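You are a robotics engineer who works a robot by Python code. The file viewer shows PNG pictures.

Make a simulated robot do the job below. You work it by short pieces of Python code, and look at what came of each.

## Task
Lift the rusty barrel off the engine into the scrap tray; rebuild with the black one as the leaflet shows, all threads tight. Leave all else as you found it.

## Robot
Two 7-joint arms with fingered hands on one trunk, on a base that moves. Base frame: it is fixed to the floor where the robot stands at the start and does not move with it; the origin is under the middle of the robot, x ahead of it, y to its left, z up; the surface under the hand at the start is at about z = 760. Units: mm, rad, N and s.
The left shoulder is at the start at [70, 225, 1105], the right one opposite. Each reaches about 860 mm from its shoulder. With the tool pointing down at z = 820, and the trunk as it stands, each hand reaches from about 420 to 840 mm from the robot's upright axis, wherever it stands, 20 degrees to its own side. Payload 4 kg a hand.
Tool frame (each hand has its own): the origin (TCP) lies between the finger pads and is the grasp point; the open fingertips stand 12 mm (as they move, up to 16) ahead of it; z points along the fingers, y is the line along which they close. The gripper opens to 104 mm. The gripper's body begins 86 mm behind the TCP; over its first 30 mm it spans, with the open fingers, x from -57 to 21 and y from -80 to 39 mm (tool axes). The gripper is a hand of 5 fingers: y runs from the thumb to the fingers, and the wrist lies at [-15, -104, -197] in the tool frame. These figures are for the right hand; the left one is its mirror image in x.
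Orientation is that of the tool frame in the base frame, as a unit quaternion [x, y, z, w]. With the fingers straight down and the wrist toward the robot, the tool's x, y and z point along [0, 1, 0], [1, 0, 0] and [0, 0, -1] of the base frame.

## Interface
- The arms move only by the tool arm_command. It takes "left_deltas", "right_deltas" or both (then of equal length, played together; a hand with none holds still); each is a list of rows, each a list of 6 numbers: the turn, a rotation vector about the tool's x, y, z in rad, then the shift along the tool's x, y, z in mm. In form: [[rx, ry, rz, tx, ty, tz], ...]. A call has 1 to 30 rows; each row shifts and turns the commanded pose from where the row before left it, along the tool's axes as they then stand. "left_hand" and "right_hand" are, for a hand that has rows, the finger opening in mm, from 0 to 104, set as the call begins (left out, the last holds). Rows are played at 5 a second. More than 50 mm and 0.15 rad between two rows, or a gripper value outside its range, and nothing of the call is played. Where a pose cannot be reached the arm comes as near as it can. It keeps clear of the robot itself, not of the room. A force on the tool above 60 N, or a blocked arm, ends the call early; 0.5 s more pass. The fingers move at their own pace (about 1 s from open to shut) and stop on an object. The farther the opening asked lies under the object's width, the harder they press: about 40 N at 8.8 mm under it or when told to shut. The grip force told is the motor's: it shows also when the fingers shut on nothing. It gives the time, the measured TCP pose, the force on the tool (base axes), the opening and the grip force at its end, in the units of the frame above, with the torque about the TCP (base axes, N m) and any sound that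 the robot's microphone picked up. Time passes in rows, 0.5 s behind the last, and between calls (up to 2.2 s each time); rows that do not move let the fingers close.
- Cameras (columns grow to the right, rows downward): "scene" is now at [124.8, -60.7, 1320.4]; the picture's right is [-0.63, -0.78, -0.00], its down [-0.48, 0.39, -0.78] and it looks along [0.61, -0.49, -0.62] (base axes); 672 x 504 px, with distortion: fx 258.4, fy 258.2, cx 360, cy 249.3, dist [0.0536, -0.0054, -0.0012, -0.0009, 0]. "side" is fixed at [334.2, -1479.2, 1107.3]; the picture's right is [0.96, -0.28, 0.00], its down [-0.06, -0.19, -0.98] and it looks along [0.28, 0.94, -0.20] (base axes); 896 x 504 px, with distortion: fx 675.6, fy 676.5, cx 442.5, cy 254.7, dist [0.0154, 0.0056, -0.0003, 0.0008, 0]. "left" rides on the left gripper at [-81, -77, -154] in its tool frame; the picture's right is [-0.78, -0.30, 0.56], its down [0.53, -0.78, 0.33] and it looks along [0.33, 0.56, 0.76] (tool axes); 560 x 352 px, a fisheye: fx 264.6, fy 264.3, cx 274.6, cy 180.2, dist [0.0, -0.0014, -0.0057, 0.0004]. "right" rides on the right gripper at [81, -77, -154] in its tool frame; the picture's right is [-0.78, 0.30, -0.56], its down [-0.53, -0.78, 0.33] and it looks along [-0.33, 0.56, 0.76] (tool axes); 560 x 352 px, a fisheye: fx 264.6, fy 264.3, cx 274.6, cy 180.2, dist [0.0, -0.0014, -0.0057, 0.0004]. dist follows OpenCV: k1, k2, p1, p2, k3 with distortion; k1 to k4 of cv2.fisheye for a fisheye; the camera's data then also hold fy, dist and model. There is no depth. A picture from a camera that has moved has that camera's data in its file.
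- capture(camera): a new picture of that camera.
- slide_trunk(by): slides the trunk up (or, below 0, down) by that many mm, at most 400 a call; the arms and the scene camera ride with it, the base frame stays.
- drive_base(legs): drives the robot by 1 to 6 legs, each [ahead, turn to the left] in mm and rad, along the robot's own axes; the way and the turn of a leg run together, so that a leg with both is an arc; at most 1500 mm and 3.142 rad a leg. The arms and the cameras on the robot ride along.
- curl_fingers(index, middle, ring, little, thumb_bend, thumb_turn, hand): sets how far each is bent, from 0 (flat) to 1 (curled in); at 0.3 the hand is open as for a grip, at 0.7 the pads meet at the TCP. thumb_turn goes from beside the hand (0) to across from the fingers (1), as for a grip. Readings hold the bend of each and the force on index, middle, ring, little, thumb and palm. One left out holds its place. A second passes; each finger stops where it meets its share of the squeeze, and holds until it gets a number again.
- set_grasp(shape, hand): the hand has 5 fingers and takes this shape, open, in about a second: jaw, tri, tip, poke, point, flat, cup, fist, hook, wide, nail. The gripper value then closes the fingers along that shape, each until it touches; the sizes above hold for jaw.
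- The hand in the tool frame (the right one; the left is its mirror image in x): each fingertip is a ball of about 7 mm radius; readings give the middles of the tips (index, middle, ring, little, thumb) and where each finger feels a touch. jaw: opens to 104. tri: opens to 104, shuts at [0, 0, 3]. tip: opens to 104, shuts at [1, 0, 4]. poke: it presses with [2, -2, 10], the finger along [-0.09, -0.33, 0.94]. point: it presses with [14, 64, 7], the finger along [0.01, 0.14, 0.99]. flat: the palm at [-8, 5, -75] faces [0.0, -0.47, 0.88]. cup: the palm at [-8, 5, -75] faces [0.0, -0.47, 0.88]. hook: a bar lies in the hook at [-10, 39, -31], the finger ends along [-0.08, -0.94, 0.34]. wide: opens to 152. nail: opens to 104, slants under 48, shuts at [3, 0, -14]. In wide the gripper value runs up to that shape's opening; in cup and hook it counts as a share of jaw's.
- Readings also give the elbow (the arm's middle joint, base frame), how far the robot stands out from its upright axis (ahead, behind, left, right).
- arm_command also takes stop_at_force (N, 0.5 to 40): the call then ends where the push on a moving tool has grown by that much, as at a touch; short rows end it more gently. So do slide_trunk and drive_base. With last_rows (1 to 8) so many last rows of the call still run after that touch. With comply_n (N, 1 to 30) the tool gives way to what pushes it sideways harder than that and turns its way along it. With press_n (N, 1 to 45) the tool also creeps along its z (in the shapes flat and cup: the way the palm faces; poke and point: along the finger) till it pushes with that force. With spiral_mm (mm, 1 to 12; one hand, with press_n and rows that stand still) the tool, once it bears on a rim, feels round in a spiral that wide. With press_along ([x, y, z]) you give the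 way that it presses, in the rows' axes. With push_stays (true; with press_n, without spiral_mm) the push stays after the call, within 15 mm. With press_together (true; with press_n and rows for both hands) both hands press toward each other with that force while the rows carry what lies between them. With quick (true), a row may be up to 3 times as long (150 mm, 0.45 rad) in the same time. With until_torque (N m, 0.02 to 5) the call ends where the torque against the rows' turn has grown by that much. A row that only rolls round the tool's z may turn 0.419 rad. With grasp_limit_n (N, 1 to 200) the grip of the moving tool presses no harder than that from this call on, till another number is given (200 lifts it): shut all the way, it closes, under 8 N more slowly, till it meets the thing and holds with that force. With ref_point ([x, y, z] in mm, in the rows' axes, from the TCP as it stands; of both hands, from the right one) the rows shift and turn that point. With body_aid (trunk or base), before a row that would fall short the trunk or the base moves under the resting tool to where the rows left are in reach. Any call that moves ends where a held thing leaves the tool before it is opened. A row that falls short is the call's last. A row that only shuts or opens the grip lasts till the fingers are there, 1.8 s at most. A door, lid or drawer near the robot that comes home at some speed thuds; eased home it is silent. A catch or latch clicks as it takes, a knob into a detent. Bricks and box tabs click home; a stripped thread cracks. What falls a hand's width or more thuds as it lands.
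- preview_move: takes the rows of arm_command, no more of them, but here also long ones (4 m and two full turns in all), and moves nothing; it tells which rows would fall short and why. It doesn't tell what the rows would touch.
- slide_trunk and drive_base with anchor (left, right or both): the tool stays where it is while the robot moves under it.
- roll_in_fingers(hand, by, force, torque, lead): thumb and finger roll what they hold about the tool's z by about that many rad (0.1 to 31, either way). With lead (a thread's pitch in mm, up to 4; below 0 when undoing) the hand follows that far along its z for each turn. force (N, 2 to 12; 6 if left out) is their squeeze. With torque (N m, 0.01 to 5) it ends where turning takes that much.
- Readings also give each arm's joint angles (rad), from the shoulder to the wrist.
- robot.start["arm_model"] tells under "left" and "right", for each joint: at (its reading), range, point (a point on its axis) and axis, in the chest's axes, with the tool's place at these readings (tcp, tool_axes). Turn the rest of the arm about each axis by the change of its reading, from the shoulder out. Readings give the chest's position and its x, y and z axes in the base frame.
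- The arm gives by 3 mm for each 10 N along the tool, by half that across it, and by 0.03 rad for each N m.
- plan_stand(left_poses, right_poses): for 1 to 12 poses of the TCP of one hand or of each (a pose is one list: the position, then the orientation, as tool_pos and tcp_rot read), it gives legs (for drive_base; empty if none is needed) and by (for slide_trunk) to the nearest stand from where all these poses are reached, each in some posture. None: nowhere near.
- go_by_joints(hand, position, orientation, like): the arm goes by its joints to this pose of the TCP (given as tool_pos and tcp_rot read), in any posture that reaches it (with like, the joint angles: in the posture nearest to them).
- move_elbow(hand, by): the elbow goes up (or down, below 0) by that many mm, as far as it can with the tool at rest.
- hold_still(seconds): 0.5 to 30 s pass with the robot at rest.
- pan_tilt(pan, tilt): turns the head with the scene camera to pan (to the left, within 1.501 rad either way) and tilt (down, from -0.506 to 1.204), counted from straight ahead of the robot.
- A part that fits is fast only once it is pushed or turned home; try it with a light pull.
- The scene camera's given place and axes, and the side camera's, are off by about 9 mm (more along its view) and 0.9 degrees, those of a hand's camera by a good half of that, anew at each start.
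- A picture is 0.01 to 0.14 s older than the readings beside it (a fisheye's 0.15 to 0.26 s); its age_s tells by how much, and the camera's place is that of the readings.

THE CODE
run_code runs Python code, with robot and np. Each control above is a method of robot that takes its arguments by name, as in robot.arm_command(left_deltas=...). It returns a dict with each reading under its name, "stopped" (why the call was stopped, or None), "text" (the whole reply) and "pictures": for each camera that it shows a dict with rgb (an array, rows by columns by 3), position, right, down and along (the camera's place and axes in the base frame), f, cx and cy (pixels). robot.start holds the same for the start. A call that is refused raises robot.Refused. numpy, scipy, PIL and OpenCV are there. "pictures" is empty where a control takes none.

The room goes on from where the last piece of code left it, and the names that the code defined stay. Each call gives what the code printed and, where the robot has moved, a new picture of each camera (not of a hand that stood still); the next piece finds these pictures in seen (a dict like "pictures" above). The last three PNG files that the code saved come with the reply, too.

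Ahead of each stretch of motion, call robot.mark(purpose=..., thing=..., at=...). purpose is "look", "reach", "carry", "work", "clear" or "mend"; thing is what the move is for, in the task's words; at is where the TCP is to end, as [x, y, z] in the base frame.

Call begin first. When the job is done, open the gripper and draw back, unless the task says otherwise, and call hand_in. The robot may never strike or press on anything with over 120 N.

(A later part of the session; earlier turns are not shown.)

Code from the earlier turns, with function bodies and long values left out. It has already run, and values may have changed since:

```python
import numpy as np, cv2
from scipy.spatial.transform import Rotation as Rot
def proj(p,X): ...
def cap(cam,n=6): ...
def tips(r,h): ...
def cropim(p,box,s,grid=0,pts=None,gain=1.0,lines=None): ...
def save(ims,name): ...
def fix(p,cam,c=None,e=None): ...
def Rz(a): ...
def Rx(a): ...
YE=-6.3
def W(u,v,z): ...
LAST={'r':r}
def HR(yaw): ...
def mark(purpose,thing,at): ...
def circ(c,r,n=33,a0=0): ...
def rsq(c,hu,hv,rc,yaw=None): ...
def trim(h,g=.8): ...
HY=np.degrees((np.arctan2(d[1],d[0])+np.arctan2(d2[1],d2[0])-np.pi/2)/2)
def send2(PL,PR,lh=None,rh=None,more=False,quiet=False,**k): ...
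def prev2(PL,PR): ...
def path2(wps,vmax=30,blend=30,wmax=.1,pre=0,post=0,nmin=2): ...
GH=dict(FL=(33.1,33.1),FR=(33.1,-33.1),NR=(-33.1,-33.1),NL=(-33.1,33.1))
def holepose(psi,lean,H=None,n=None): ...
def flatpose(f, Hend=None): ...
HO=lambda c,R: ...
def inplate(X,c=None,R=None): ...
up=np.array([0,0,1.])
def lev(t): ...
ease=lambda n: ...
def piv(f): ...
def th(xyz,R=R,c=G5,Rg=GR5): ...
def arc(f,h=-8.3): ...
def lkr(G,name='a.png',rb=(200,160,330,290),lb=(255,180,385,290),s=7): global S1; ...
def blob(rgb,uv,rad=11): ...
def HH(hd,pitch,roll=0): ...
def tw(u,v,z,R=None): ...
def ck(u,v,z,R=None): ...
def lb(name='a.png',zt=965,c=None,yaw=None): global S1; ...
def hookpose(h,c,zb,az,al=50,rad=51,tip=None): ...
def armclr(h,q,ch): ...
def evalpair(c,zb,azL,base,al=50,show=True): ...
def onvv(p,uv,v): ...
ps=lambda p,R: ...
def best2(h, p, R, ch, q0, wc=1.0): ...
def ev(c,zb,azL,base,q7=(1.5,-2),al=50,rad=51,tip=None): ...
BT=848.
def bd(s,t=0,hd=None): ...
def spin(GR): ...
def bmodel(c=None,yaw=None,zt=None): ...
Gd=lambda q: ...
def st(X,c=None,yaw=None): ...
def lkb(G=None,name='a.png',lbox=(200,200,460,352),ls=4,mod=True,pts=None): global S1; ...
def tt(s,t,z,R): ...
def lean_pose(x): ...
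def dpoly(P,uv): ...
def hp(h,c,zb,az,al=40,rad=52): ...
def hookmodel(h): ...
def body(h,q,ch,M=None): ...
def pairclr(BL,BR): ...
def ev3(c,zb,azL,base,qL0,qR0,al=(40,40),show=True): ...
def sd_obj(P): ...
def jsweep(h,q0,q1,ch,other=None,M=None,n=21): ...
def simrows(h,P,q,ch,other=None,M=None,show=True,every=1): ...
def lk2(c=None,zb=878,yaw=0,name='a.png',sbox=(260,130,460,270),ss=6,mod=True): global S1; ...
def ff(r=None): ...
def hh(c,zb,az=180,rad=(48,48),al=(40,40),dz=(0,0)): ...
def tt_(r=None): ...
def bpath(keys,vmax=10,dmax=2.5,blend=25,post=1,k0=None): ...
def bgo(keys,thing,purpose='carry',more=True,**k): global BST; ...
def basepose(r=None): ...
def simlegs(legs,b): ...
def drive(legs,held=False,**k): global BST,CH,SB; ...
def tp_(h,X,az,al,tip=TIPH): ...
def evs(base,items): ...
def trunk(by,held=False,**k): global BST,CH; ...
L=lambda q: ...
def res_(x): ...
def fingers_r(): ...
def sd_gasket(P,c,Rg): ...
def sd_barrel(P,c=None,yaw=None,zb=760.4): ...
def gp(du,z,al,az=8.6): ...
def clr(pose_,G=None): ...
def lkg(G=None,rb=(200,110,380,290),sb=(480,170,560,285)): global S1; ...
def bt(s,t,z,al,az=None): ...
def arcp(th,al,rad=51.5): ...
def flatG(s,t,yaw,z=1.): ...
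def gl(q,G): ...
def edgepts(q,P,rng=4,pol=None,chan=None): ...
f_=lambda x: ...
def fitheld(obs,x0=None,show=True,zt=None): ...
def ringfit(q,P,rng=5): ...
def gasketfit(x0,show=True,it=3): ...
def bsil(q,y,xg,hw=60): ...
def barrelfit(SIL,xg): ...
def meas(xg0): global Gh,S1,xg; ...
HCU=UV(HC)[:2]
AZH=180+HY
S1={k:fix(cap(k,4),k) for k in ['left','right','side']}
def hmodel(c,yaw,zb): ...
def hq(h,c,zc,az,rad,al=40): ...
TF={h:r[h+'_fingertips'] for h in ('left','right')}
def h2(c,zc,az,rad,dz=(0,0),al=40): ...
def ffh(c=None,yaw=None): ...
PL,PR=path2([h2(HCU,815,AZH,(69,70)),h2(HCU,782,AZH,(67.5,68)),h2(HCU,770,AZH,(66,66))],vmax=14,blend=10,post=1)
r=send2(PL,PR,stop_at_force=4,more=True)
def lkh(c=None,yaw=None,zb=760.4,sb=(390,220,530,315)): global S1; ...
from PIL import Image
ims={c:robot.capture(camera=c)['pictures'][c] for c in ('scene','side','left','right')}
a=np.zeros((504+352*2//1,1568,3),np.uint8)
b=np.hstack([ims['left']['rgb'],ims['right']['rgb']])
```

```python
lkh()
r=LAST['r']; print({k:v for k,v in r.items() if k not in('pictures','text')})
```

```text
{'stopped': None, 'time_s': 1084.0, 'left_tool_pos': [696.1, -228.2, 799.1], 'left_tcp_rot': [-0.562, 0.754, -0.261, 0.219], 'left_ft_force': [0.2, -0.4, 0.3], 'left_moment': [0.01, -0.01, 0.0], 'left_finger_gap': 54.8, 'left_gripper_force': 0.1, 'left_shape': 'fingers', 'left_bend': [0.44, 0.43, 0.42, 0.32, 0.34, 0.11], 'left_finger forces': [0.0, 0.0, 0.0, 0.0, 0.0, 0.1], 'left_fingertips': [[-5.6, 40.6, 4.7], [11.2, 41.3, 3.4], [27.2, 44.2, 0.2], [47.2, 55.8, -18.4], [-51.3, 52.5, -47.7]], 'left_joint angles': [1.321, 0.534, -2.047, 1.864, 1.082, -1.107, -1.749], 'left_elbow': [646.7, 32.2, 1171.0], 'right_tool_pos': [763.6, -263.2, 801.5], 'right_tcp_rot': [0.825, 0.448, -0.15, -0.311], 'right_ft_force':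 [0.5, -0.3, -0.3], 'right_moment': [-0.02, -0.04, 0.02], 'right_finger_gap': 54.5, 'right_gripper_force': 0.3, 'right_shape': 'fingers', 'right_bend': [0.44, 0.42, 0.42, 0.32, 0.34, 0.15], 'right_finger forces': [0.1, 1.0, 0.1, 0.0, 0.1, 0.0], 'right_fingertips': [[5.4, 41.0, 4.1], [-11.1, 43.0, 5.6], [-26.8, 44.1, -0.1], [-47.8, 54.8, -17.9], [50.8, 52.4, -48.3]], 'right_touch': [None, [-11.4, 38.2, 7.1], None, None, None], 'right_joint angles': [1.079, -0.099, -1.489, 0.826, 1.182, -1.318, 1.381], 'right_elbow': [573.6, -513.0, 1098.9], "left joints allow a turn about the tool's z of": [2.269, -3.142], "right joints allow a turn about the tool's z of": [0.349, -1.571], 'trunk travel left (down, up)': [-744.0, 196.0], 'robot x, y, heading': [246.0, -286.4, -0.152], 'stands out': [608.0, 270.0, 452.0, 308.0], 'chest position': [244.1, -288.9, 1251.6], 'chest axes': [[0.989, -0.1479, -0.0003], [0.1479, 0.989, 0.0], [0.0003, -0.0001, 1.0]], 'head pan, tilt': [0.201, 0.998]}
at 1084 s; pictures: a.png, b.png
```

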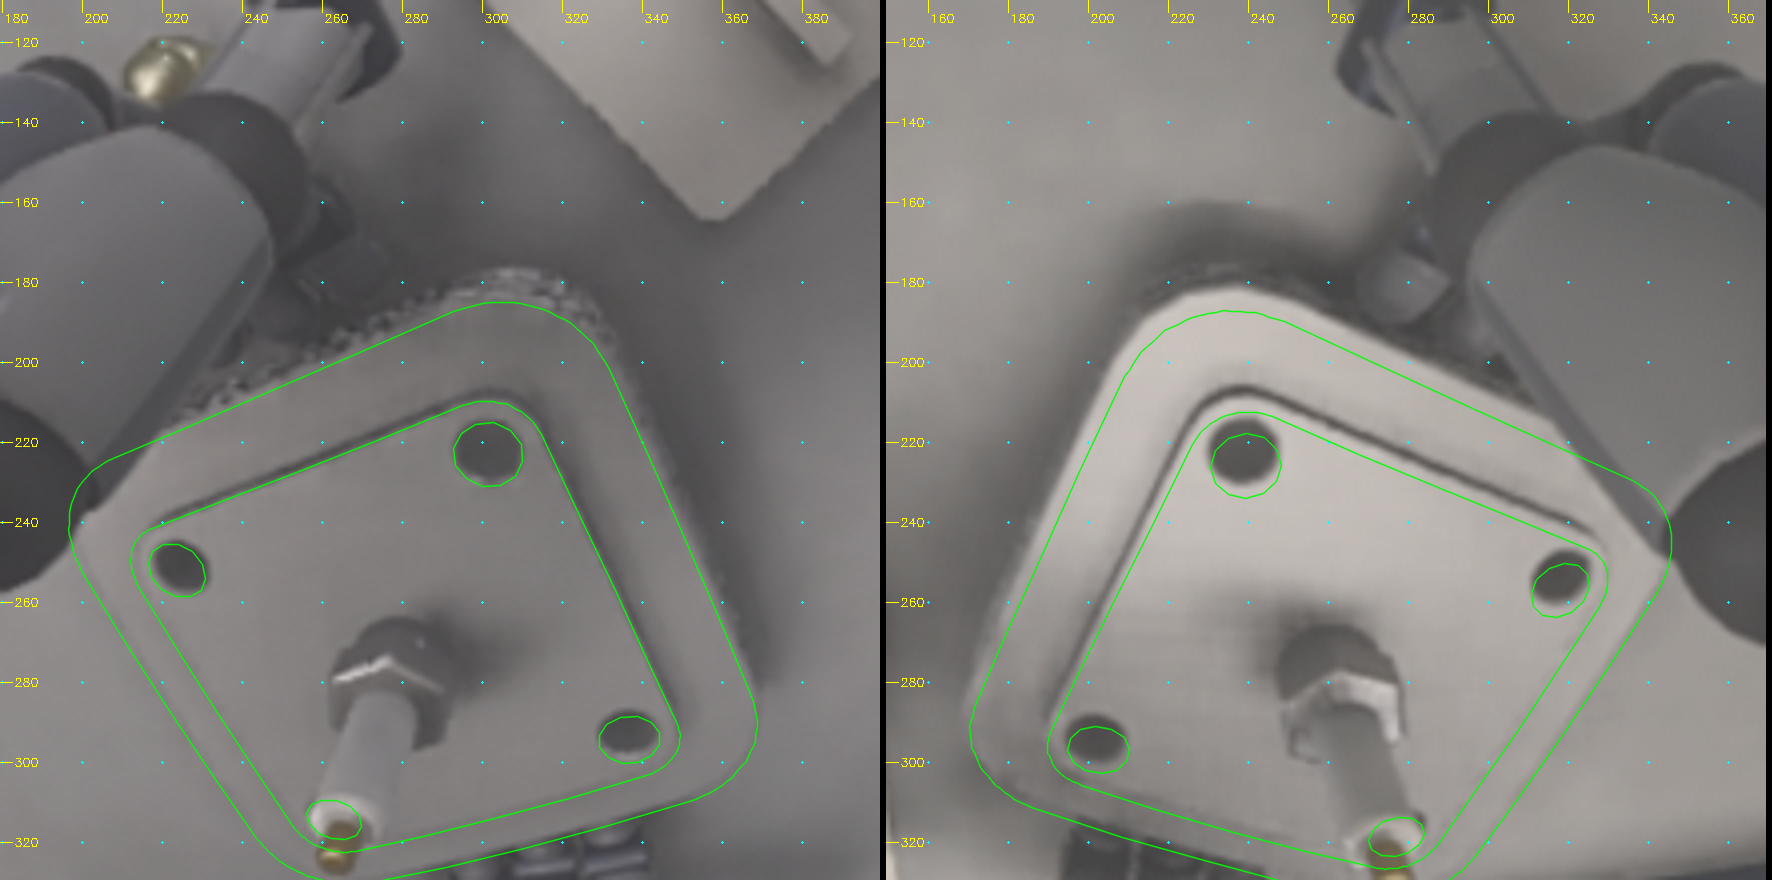

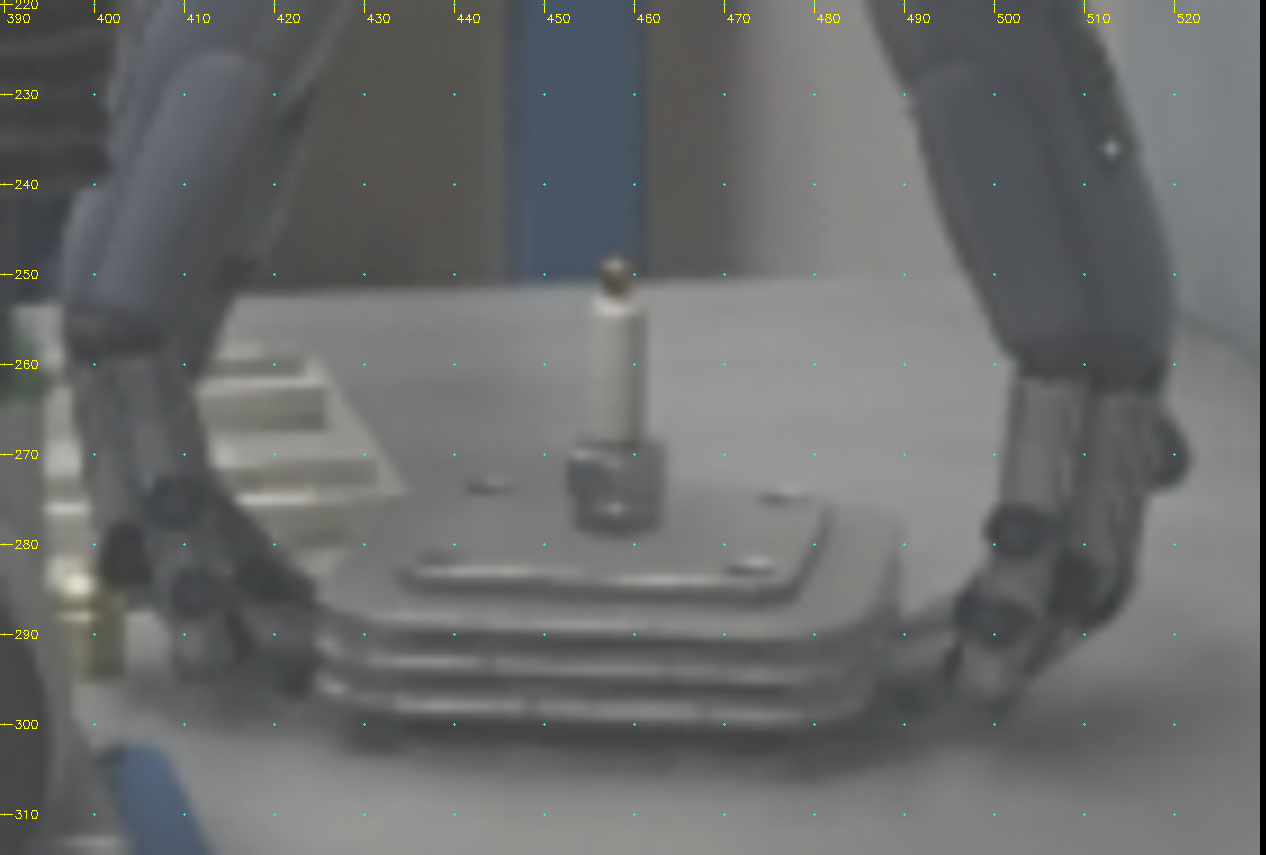

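```python
trim('left',1.); trim('right',1.)
HCU=np.array(HCU)+0.8*np.array([np.cos(np.radians(HY)),np.sin(np.radians(HY))])
PL,PR=path2([h2(HCU,768.3,AZH,(65,65)),h2(HCU,768.3,AZH,(54,54))],vmax=2.5,blend=2,post=2)
print(len(PL)); prev2(PL,PR)
mark('reach','cylinder head',PL[-1][0])
r=send2(PL,PR,more=True,stop_at_force=20); ffh(); lkh()
```

```text
11
11 every row is in reach
left fingertips at the last pose, as now bent (base frame): [[685.0, -221.0, 770.0], [680.0, -237.0, 769.0], [672.0, -251.0, 770.0], [647.0, -265.0, 776.0], [657.0, -167.0, 804.0]]
right fingertips at the last pose, as now bent (base frame): [[781.0, -268.0, 766.0], [772.0, -282.0, 764.0], [767.0, -298.0, 766.0], [772.0, -326.0, 772.0], [840.0, -254.0, 800.0]]
t 1086.8 left uvz [166.77 175.36 798.3 ] rpy [  2.51  39.2  170.35] F [-9.06  2.82 -3.7 ] M [ 0.1   0.15 -0.09] gap 55.5 grip 5.1 stop: None
    ff [3.0, 5.0, 1.6, 0.0, 0.0, 0.1] tips [-5.7, 41.5, 4.9] [-51.3, 52.5, -47.7] q [1.321, 0.513, -2.037, 1.817, 1.121, -1.101, -1.794] elbow [  82.18  428.5  1169.9 ] chest z 1251.6 ['f: [2.269, -3.142]', 'f: [0.349, -1.745]']
t 1086.8 right uvz [219.76 156.56 797.5 ] rpy [  7.35  38.98 -24.26] F [ 7.01 -2.45  3.2 ] M [-0.12 -0.18 -0.01] gap 54.6 grip 7.8 stop: None
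    ff [10.7, 5.5, 0.5, 0.0, 0.0, 0.0] tips [6.0, 41.7, 5.2] [50.8, 52.4, -48.3] q [1.066, -0.091, -1.497, 0.866, 1.157, -1.318, 1.421] elbow [  62.76 -119.14 1094.7 ] chest z 1251.6 ['f: [2.269, -3.142]', 'f: [0.349, -1.745]']
  ffL [3.0, 5.0, 1.6, 0.0, 0.0, 0.1] ffR [10.7, 5.5, 0.5, 0.0, 0.0, 0.0]
   left [[-59.1, 15.4, 768.5], [-58.8, -1.8, 768.1], [-57.4, -18.3, 767.5], [-75.7, -41.3, 775.6]]
   right [[56.4, 16.2, 767.1], [54.7, 0.6, 767.4], [56.6, -18.2, 768.3], [73.4, -40.8, 775.0]]
at 1087 s; pictures: scene, right, left, side, a.png, b.png
```

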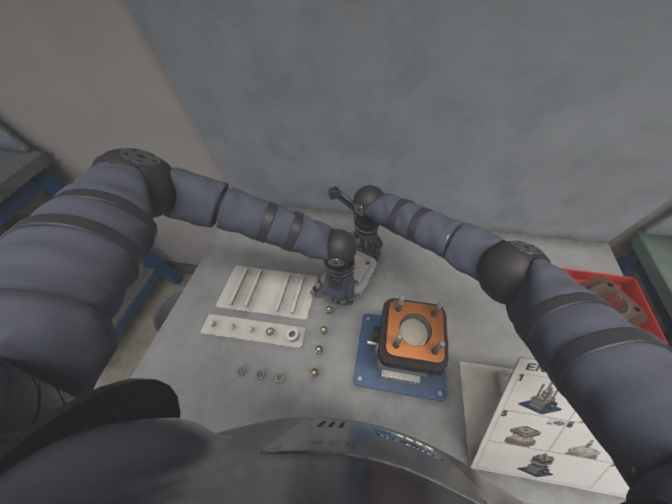

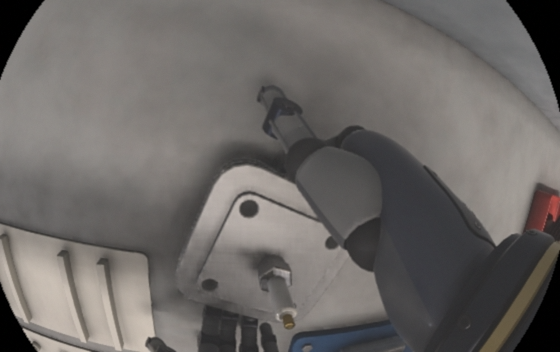

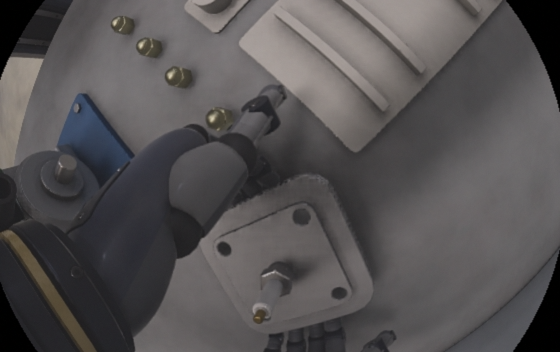

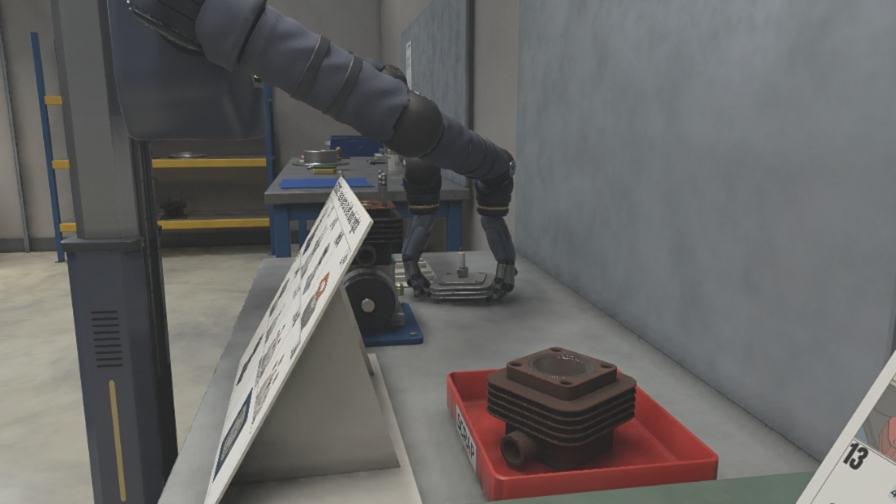

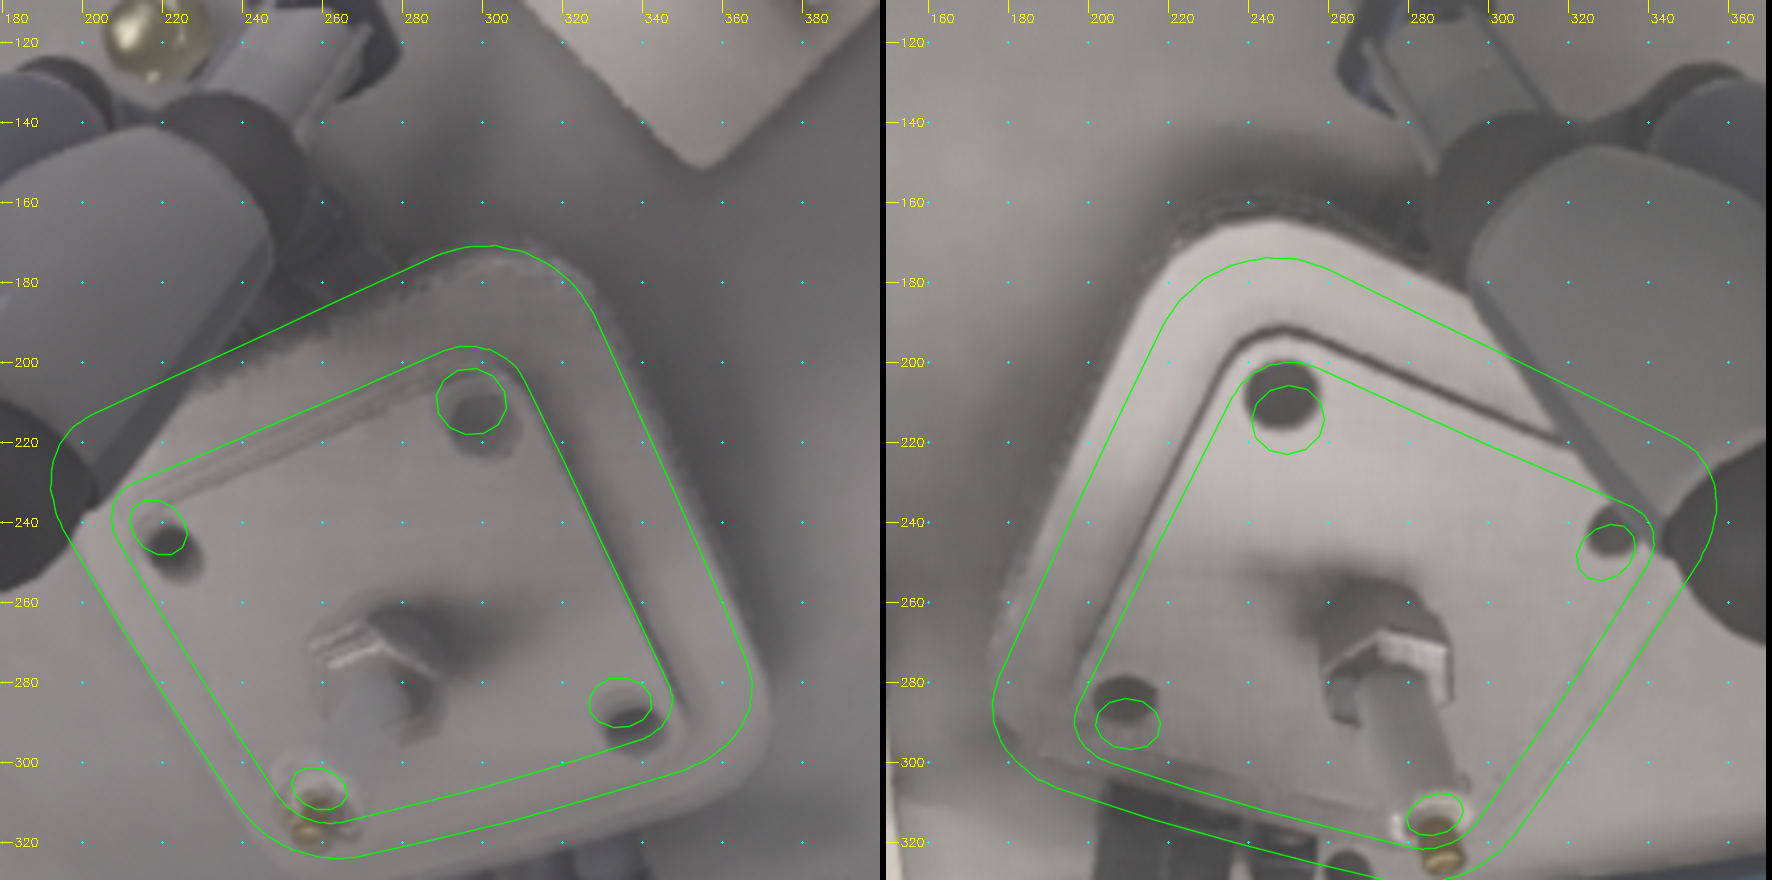

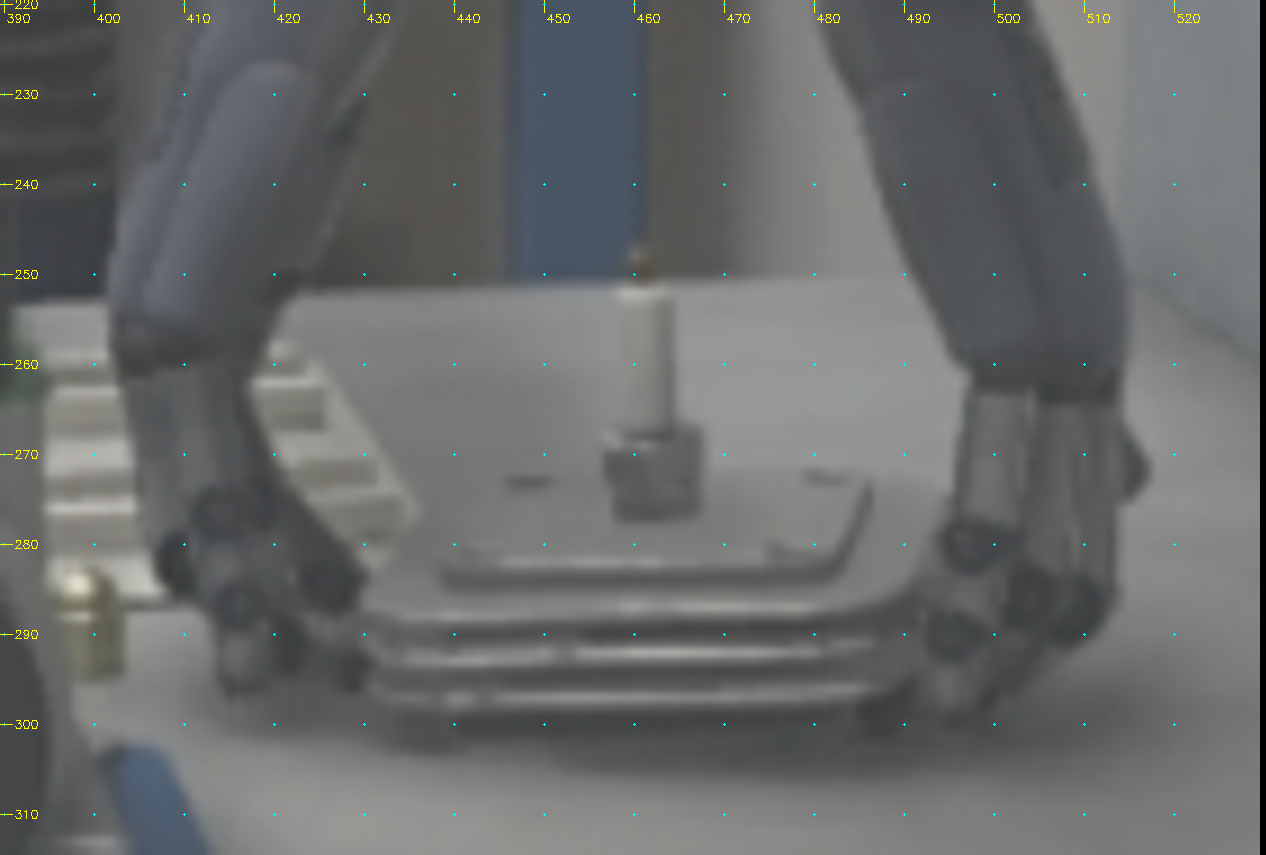

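```python
lkh()
r=LAST['r']; print(r['left_touch'],r['right_touch'])
def holes(cam,guess,rad=12):
    out={}
    g=S1[cam]['rgb'].astype(float).mean(2)
    for k,(u,v) in guess.items():
        u0,v0=int(round(u)),int(round(v)); 
        for it in range(3):
            a=g[max(v0-rad,0):v0+rad+1,max(u0-rad,0):u0+rad+1]; th=(np.percentile(a,75)+np.percentile(a,6))/2
            m=(a<th).astype(np.uint8); n,l,s,c=cv2.connectedComponentsWithStats(m)
            if n<2: break
            j=1+np.argmin([np.linalg.norm(c[i]-rad)+(100 if s[i,4]<25 else 0) for i in range(1,n)])
            uu,vv=c[j][0]+max(u0-rad,0),c[j][1]+max(v0-rad,0); u0,v0=int(round(uu)),int(round(vv))
        out[k]=(uu,vv,s[j,4])
    return out
def hguess(cam,c,yaw,zb):
    C=W(c[0],c[1],zb+39); return {k:proj(S1[cam],C+Rz(YE+yaw)@np.r_[GH[k],0]).ravel() for k in GH}
for cam in ('left','right'): g=hguess(cam,HCU,HY,762); print(cam,{k:np.round(v,1) for k,v in g.items()},{k:np.round(v,1) for k,v in holes(cam,g).items()})
```

```text
[[-5.0, 36.9, 6.8], [9.7, 38.1, 5.3], [29.4, 38.6, 2.8], None, None] [[5.5, 41.4, 0.1], [-10.6, 43.7, 8.7], [-28.9, 43.9, -11.3], None, None]
left {'FL': array([334.5, 286.6]), 'FR': array([258.8, 308. ]), 'NR': array([218.2, 242.3]), 'NL': array([296.9, 210.9])} {'FL': array([338.8, 292.8, 152. ]), 'FR': array([260.3, 316.6, 144. ]), 'NR': array([223.8, 248.4, 151. ]), 'NL': array([301. , 216.2, 242. ])}
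right {'FL': array([250.3, 215.4]), 'FR': array([330.5, 248.7]), 'NR': array([287.3, 314.5]), 'NL': array([210., 292.])} {'FL': array([248.6, 208.4, 263. ]), 'FR': array([336.5, 239.7, 292. ]), 'NR': array([287.5, 320.5, 148. ]), 'NL': array([209.3, 284.8, 163. ])}
at 1087 s; pictures: a.png, b.png
```

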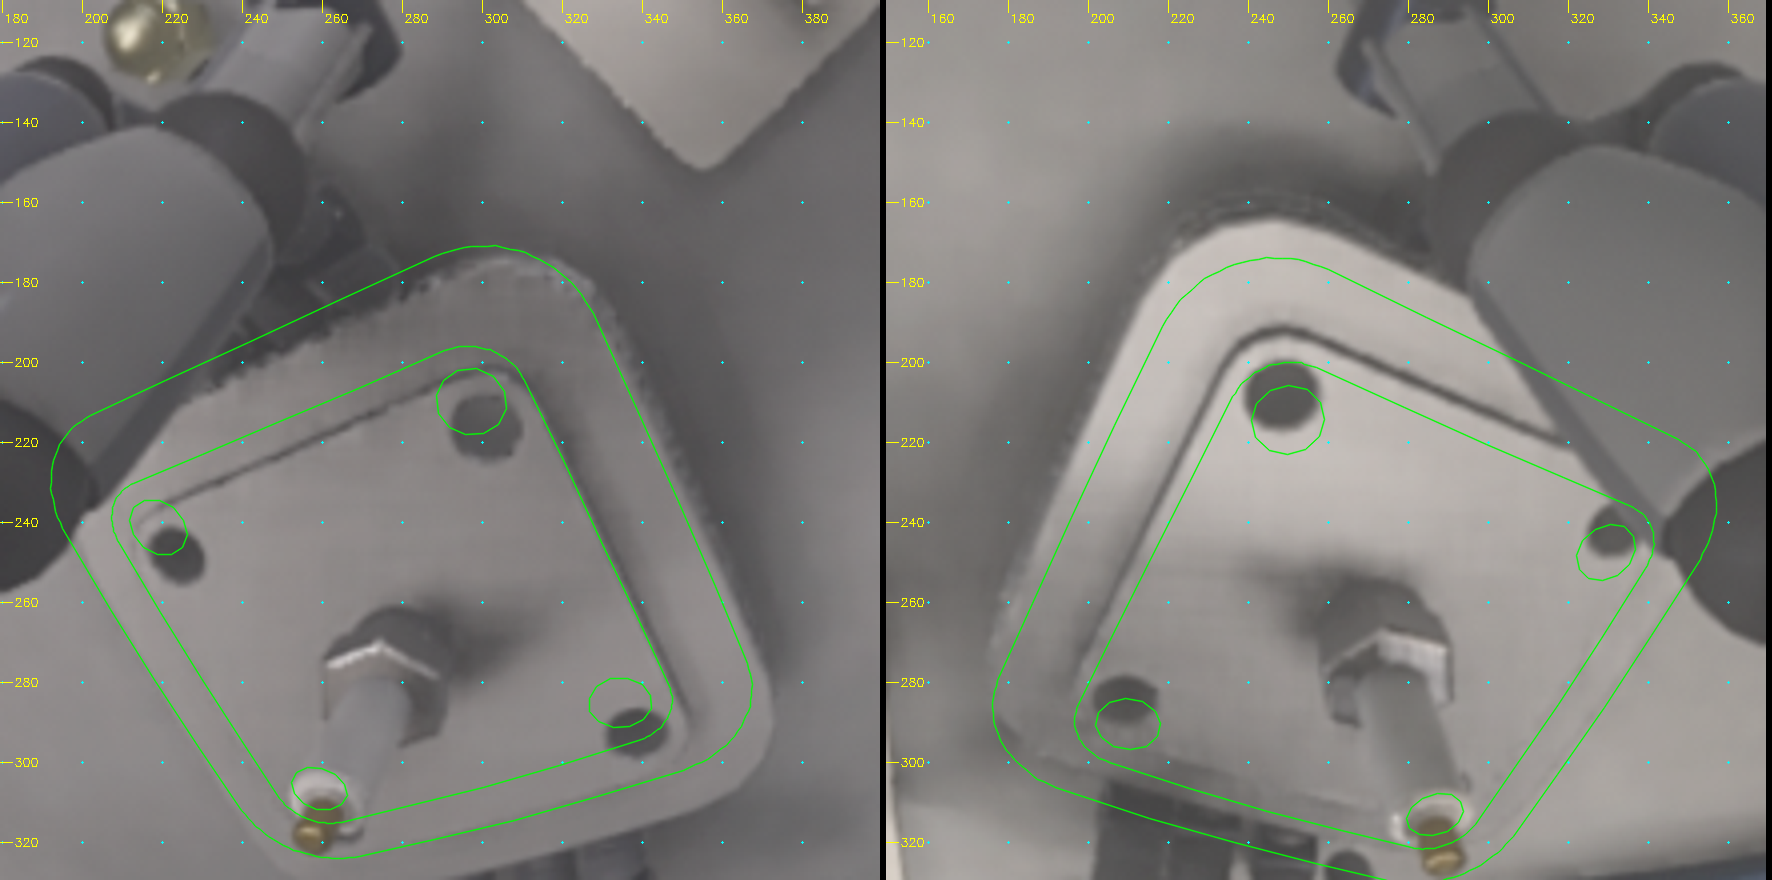

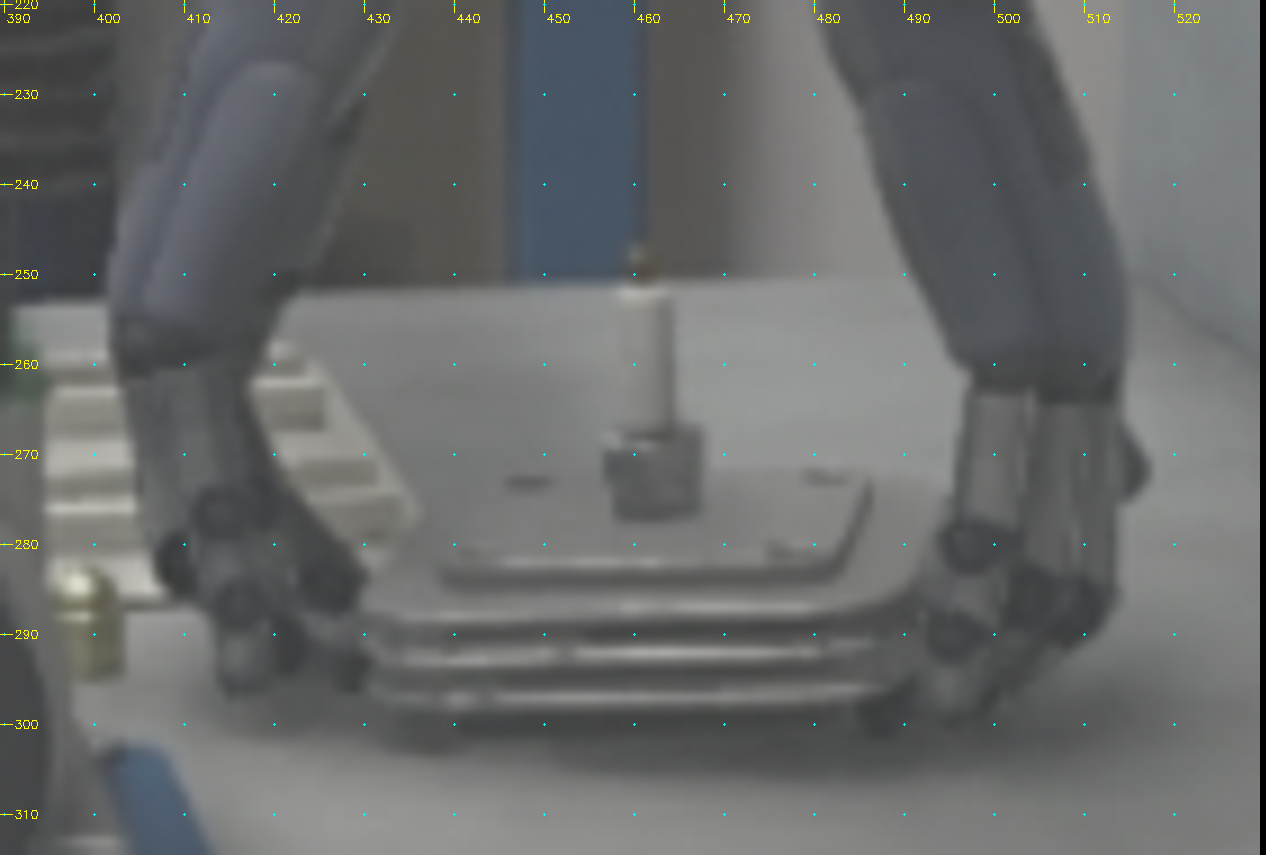

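```python
PL,PR=path2([h2(HCU,768.3,AZH,(46,54),dz=(-1.2,.7))],vmax=1.6,post=5)
print(len(PL))
mark('reach','cylinder head',PL[-1][0])
r=send2(PL,PR,more=True,stop_at_force=20); ffh(); lkh(); print(r['left_touch'],r['right_touch'])
```

```text
13
t 1090.2 left uvz [176.04 171.65 796.4 ] rpy [  2.93  39.28 170.33] F [-8.72  1.55  0.  ] M [-0.01  0.15 -0.12] gap 54.7 grip 6.5 stop: None
    ff [1.7, 3.1, 7.8, 0.1, 0.1, 0.0] tips [-6.5, 40.2, 5.2] [-51.3, 52.5, -47.7] q [1.321, 0.503, -2.028, 1.787, 1.136, -1.093, -1.82] elbow [  83.31  428.32 1169.4 ] chest z 1251.5 ['f: [2.269, -3.142]', 'f: [0.349, -1.571]']
t 1090.2 right uvz [220.02 155.98 794.6 ] rpy [  7.64  39.49 -23.73] F [ 5.63 -0.89  0.7 ] M [ 0.11 -0.07  0.13] gap 56.3 grip 7.2 stop: None
    ff [6.5, 2.9, 5.8, 0.0, 0.0, 0.0] tips [3.6, 38.3, 3.6] [50.8, 52.4, -48.3] q [1.063, -0.094, -1.496, 0.855, 1.162, -1.312, 1.407] elbow [  62.45 -116.35 1096.6 ] chest z 1251.5 ['f: [2.269, -3.142]', 'f: [0.349, -1.571]']
  ffL [1.7, 3.1, 7.8, 0.1, 0.1, 0.0] ffR [6.5, 2.9, 5.8, 0.0, 0.0, 0.0]
   left [[-48.0, 15.9, 767.1], [-44.1, 3.7, 765.8], [-45.7, -13.0, 766.8], [-65.9, -41.6, 773.8]]
   right [[54.7, 13.8, 767.3], [52.7, -0.9, 766.6], [53.9, -23.0, 766.9], [73.9, -40.9, 771.5]]
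[[-6.2, 37.2, -6.1], [6.1, 37.3, 11.0], [24.0, 43.9, -1.4], None, None] [[5.7, 40.9, 4.8], [-11.9, 40.9, 8.2], [-32.2, 41.8, -7.4], None, None]
at 1092 s; pictures: scene, left, side, a.png, b.png
```

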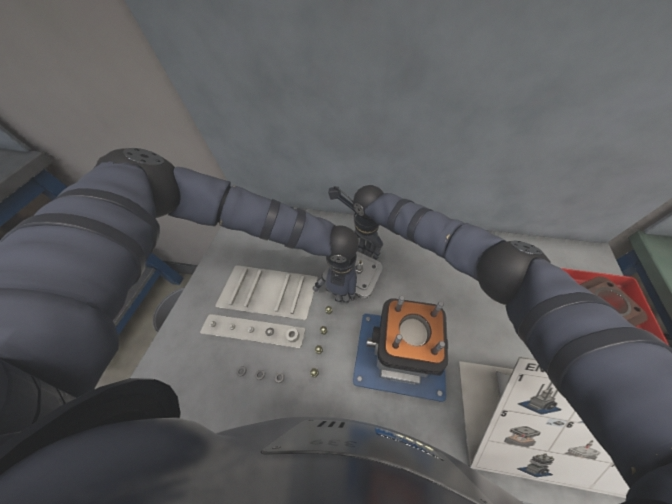

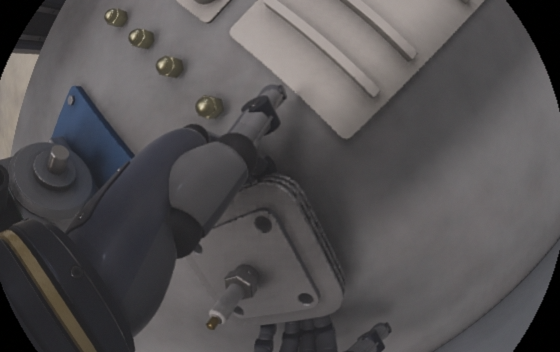

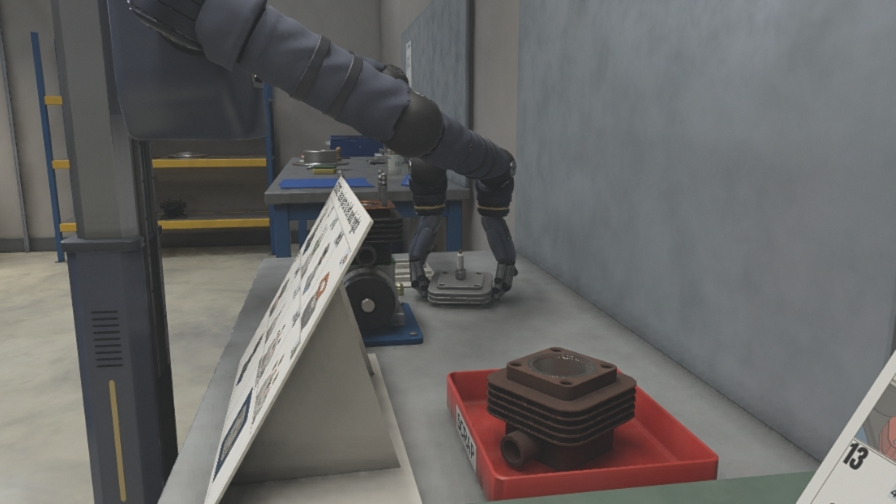

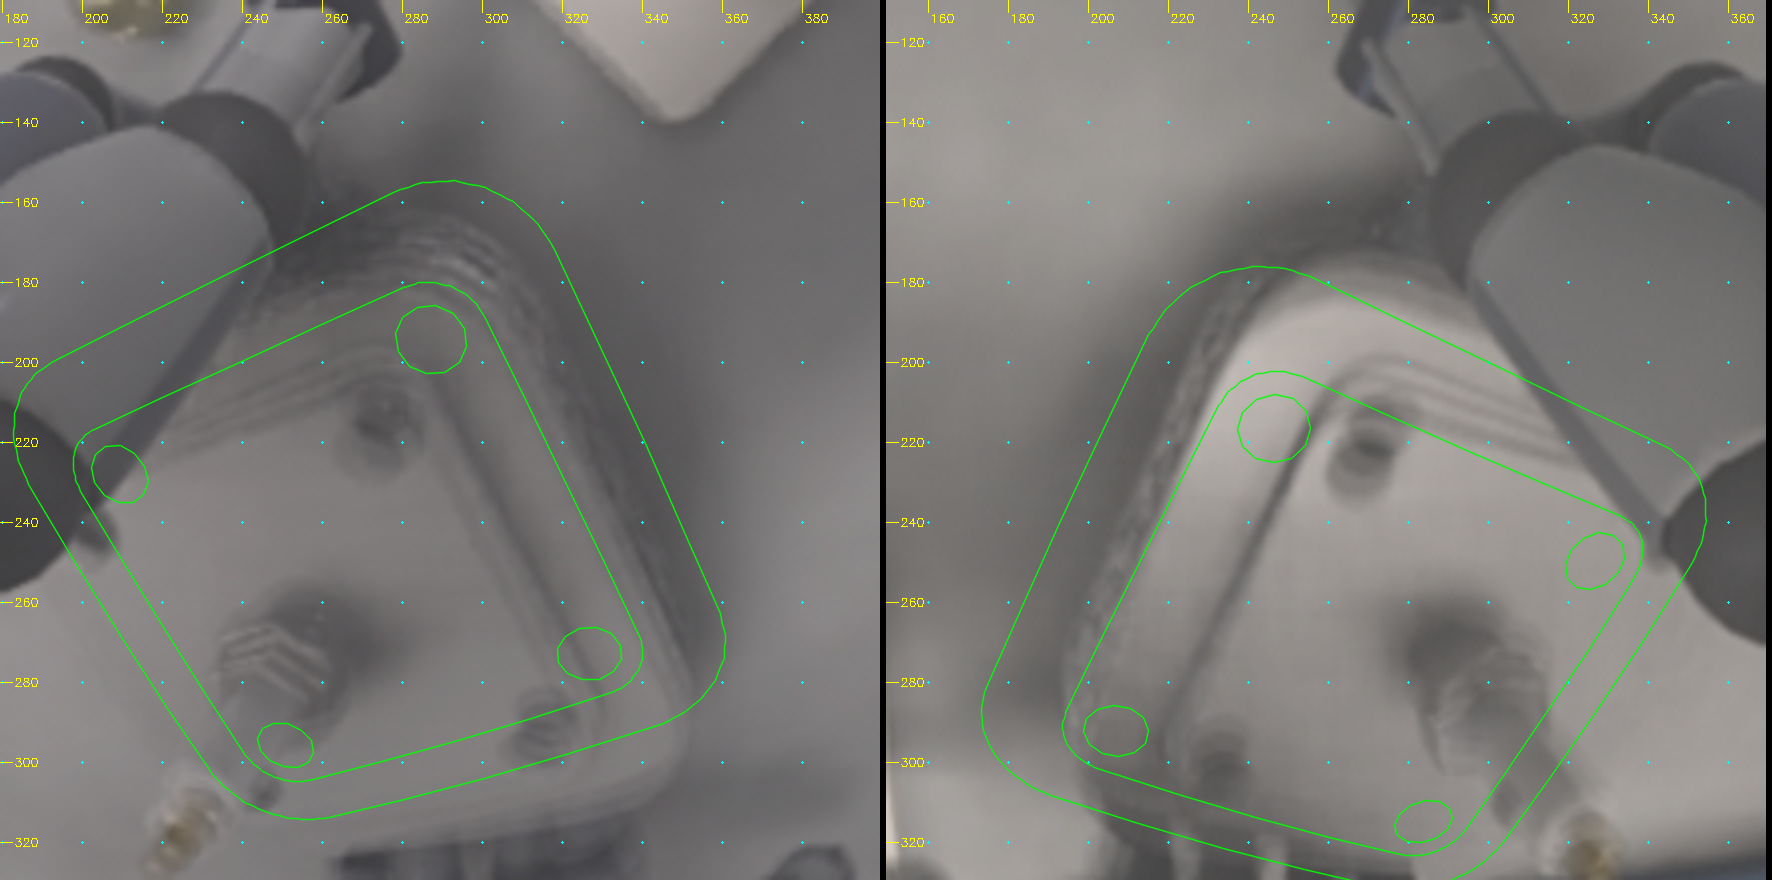

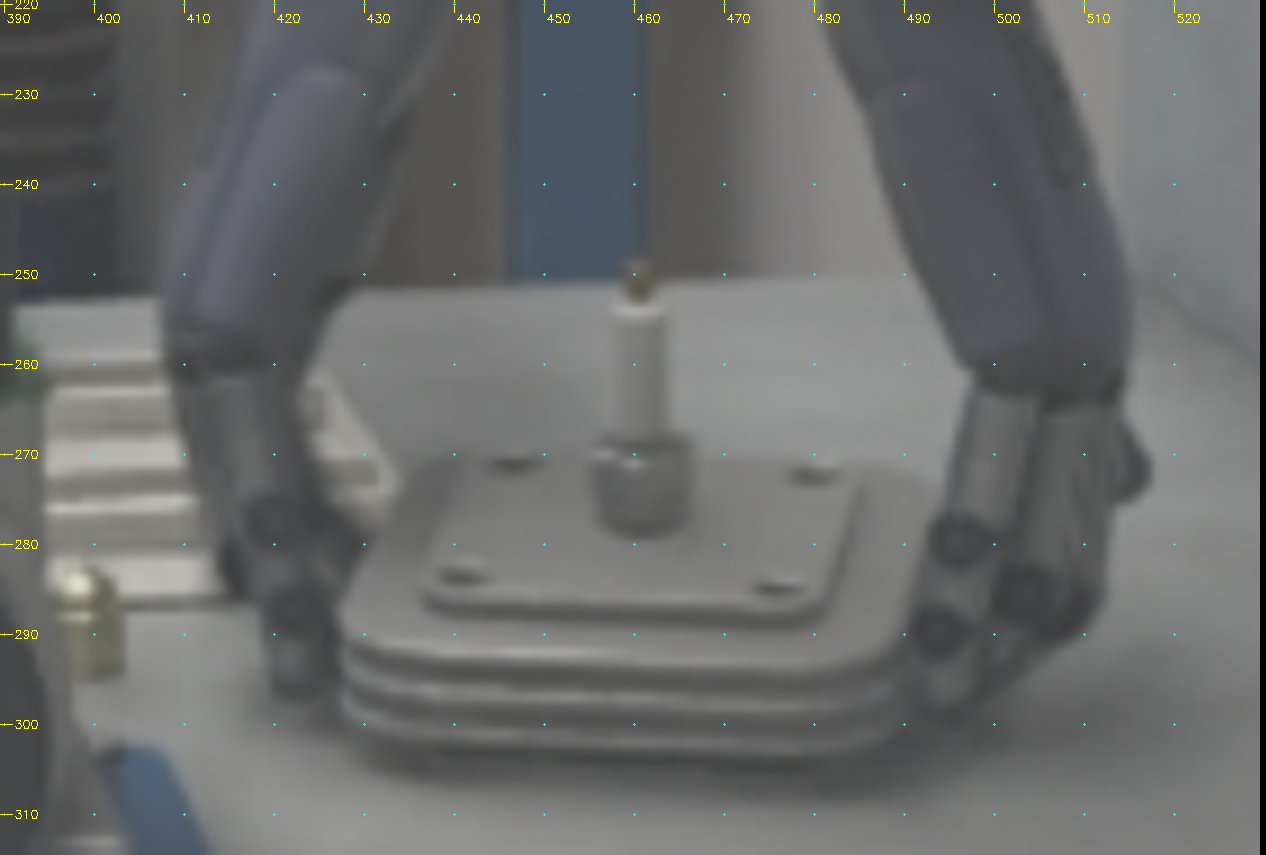

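```python
lkh(); r=robot.capture(camera='scene'); print(r['time_s'] if 'time_s' in r else r.keys())
```

```text
dict_keys(['stopped', 'text', 'taken', 'pictures'])
at 1092 s; pictures: a.png, b.png
```

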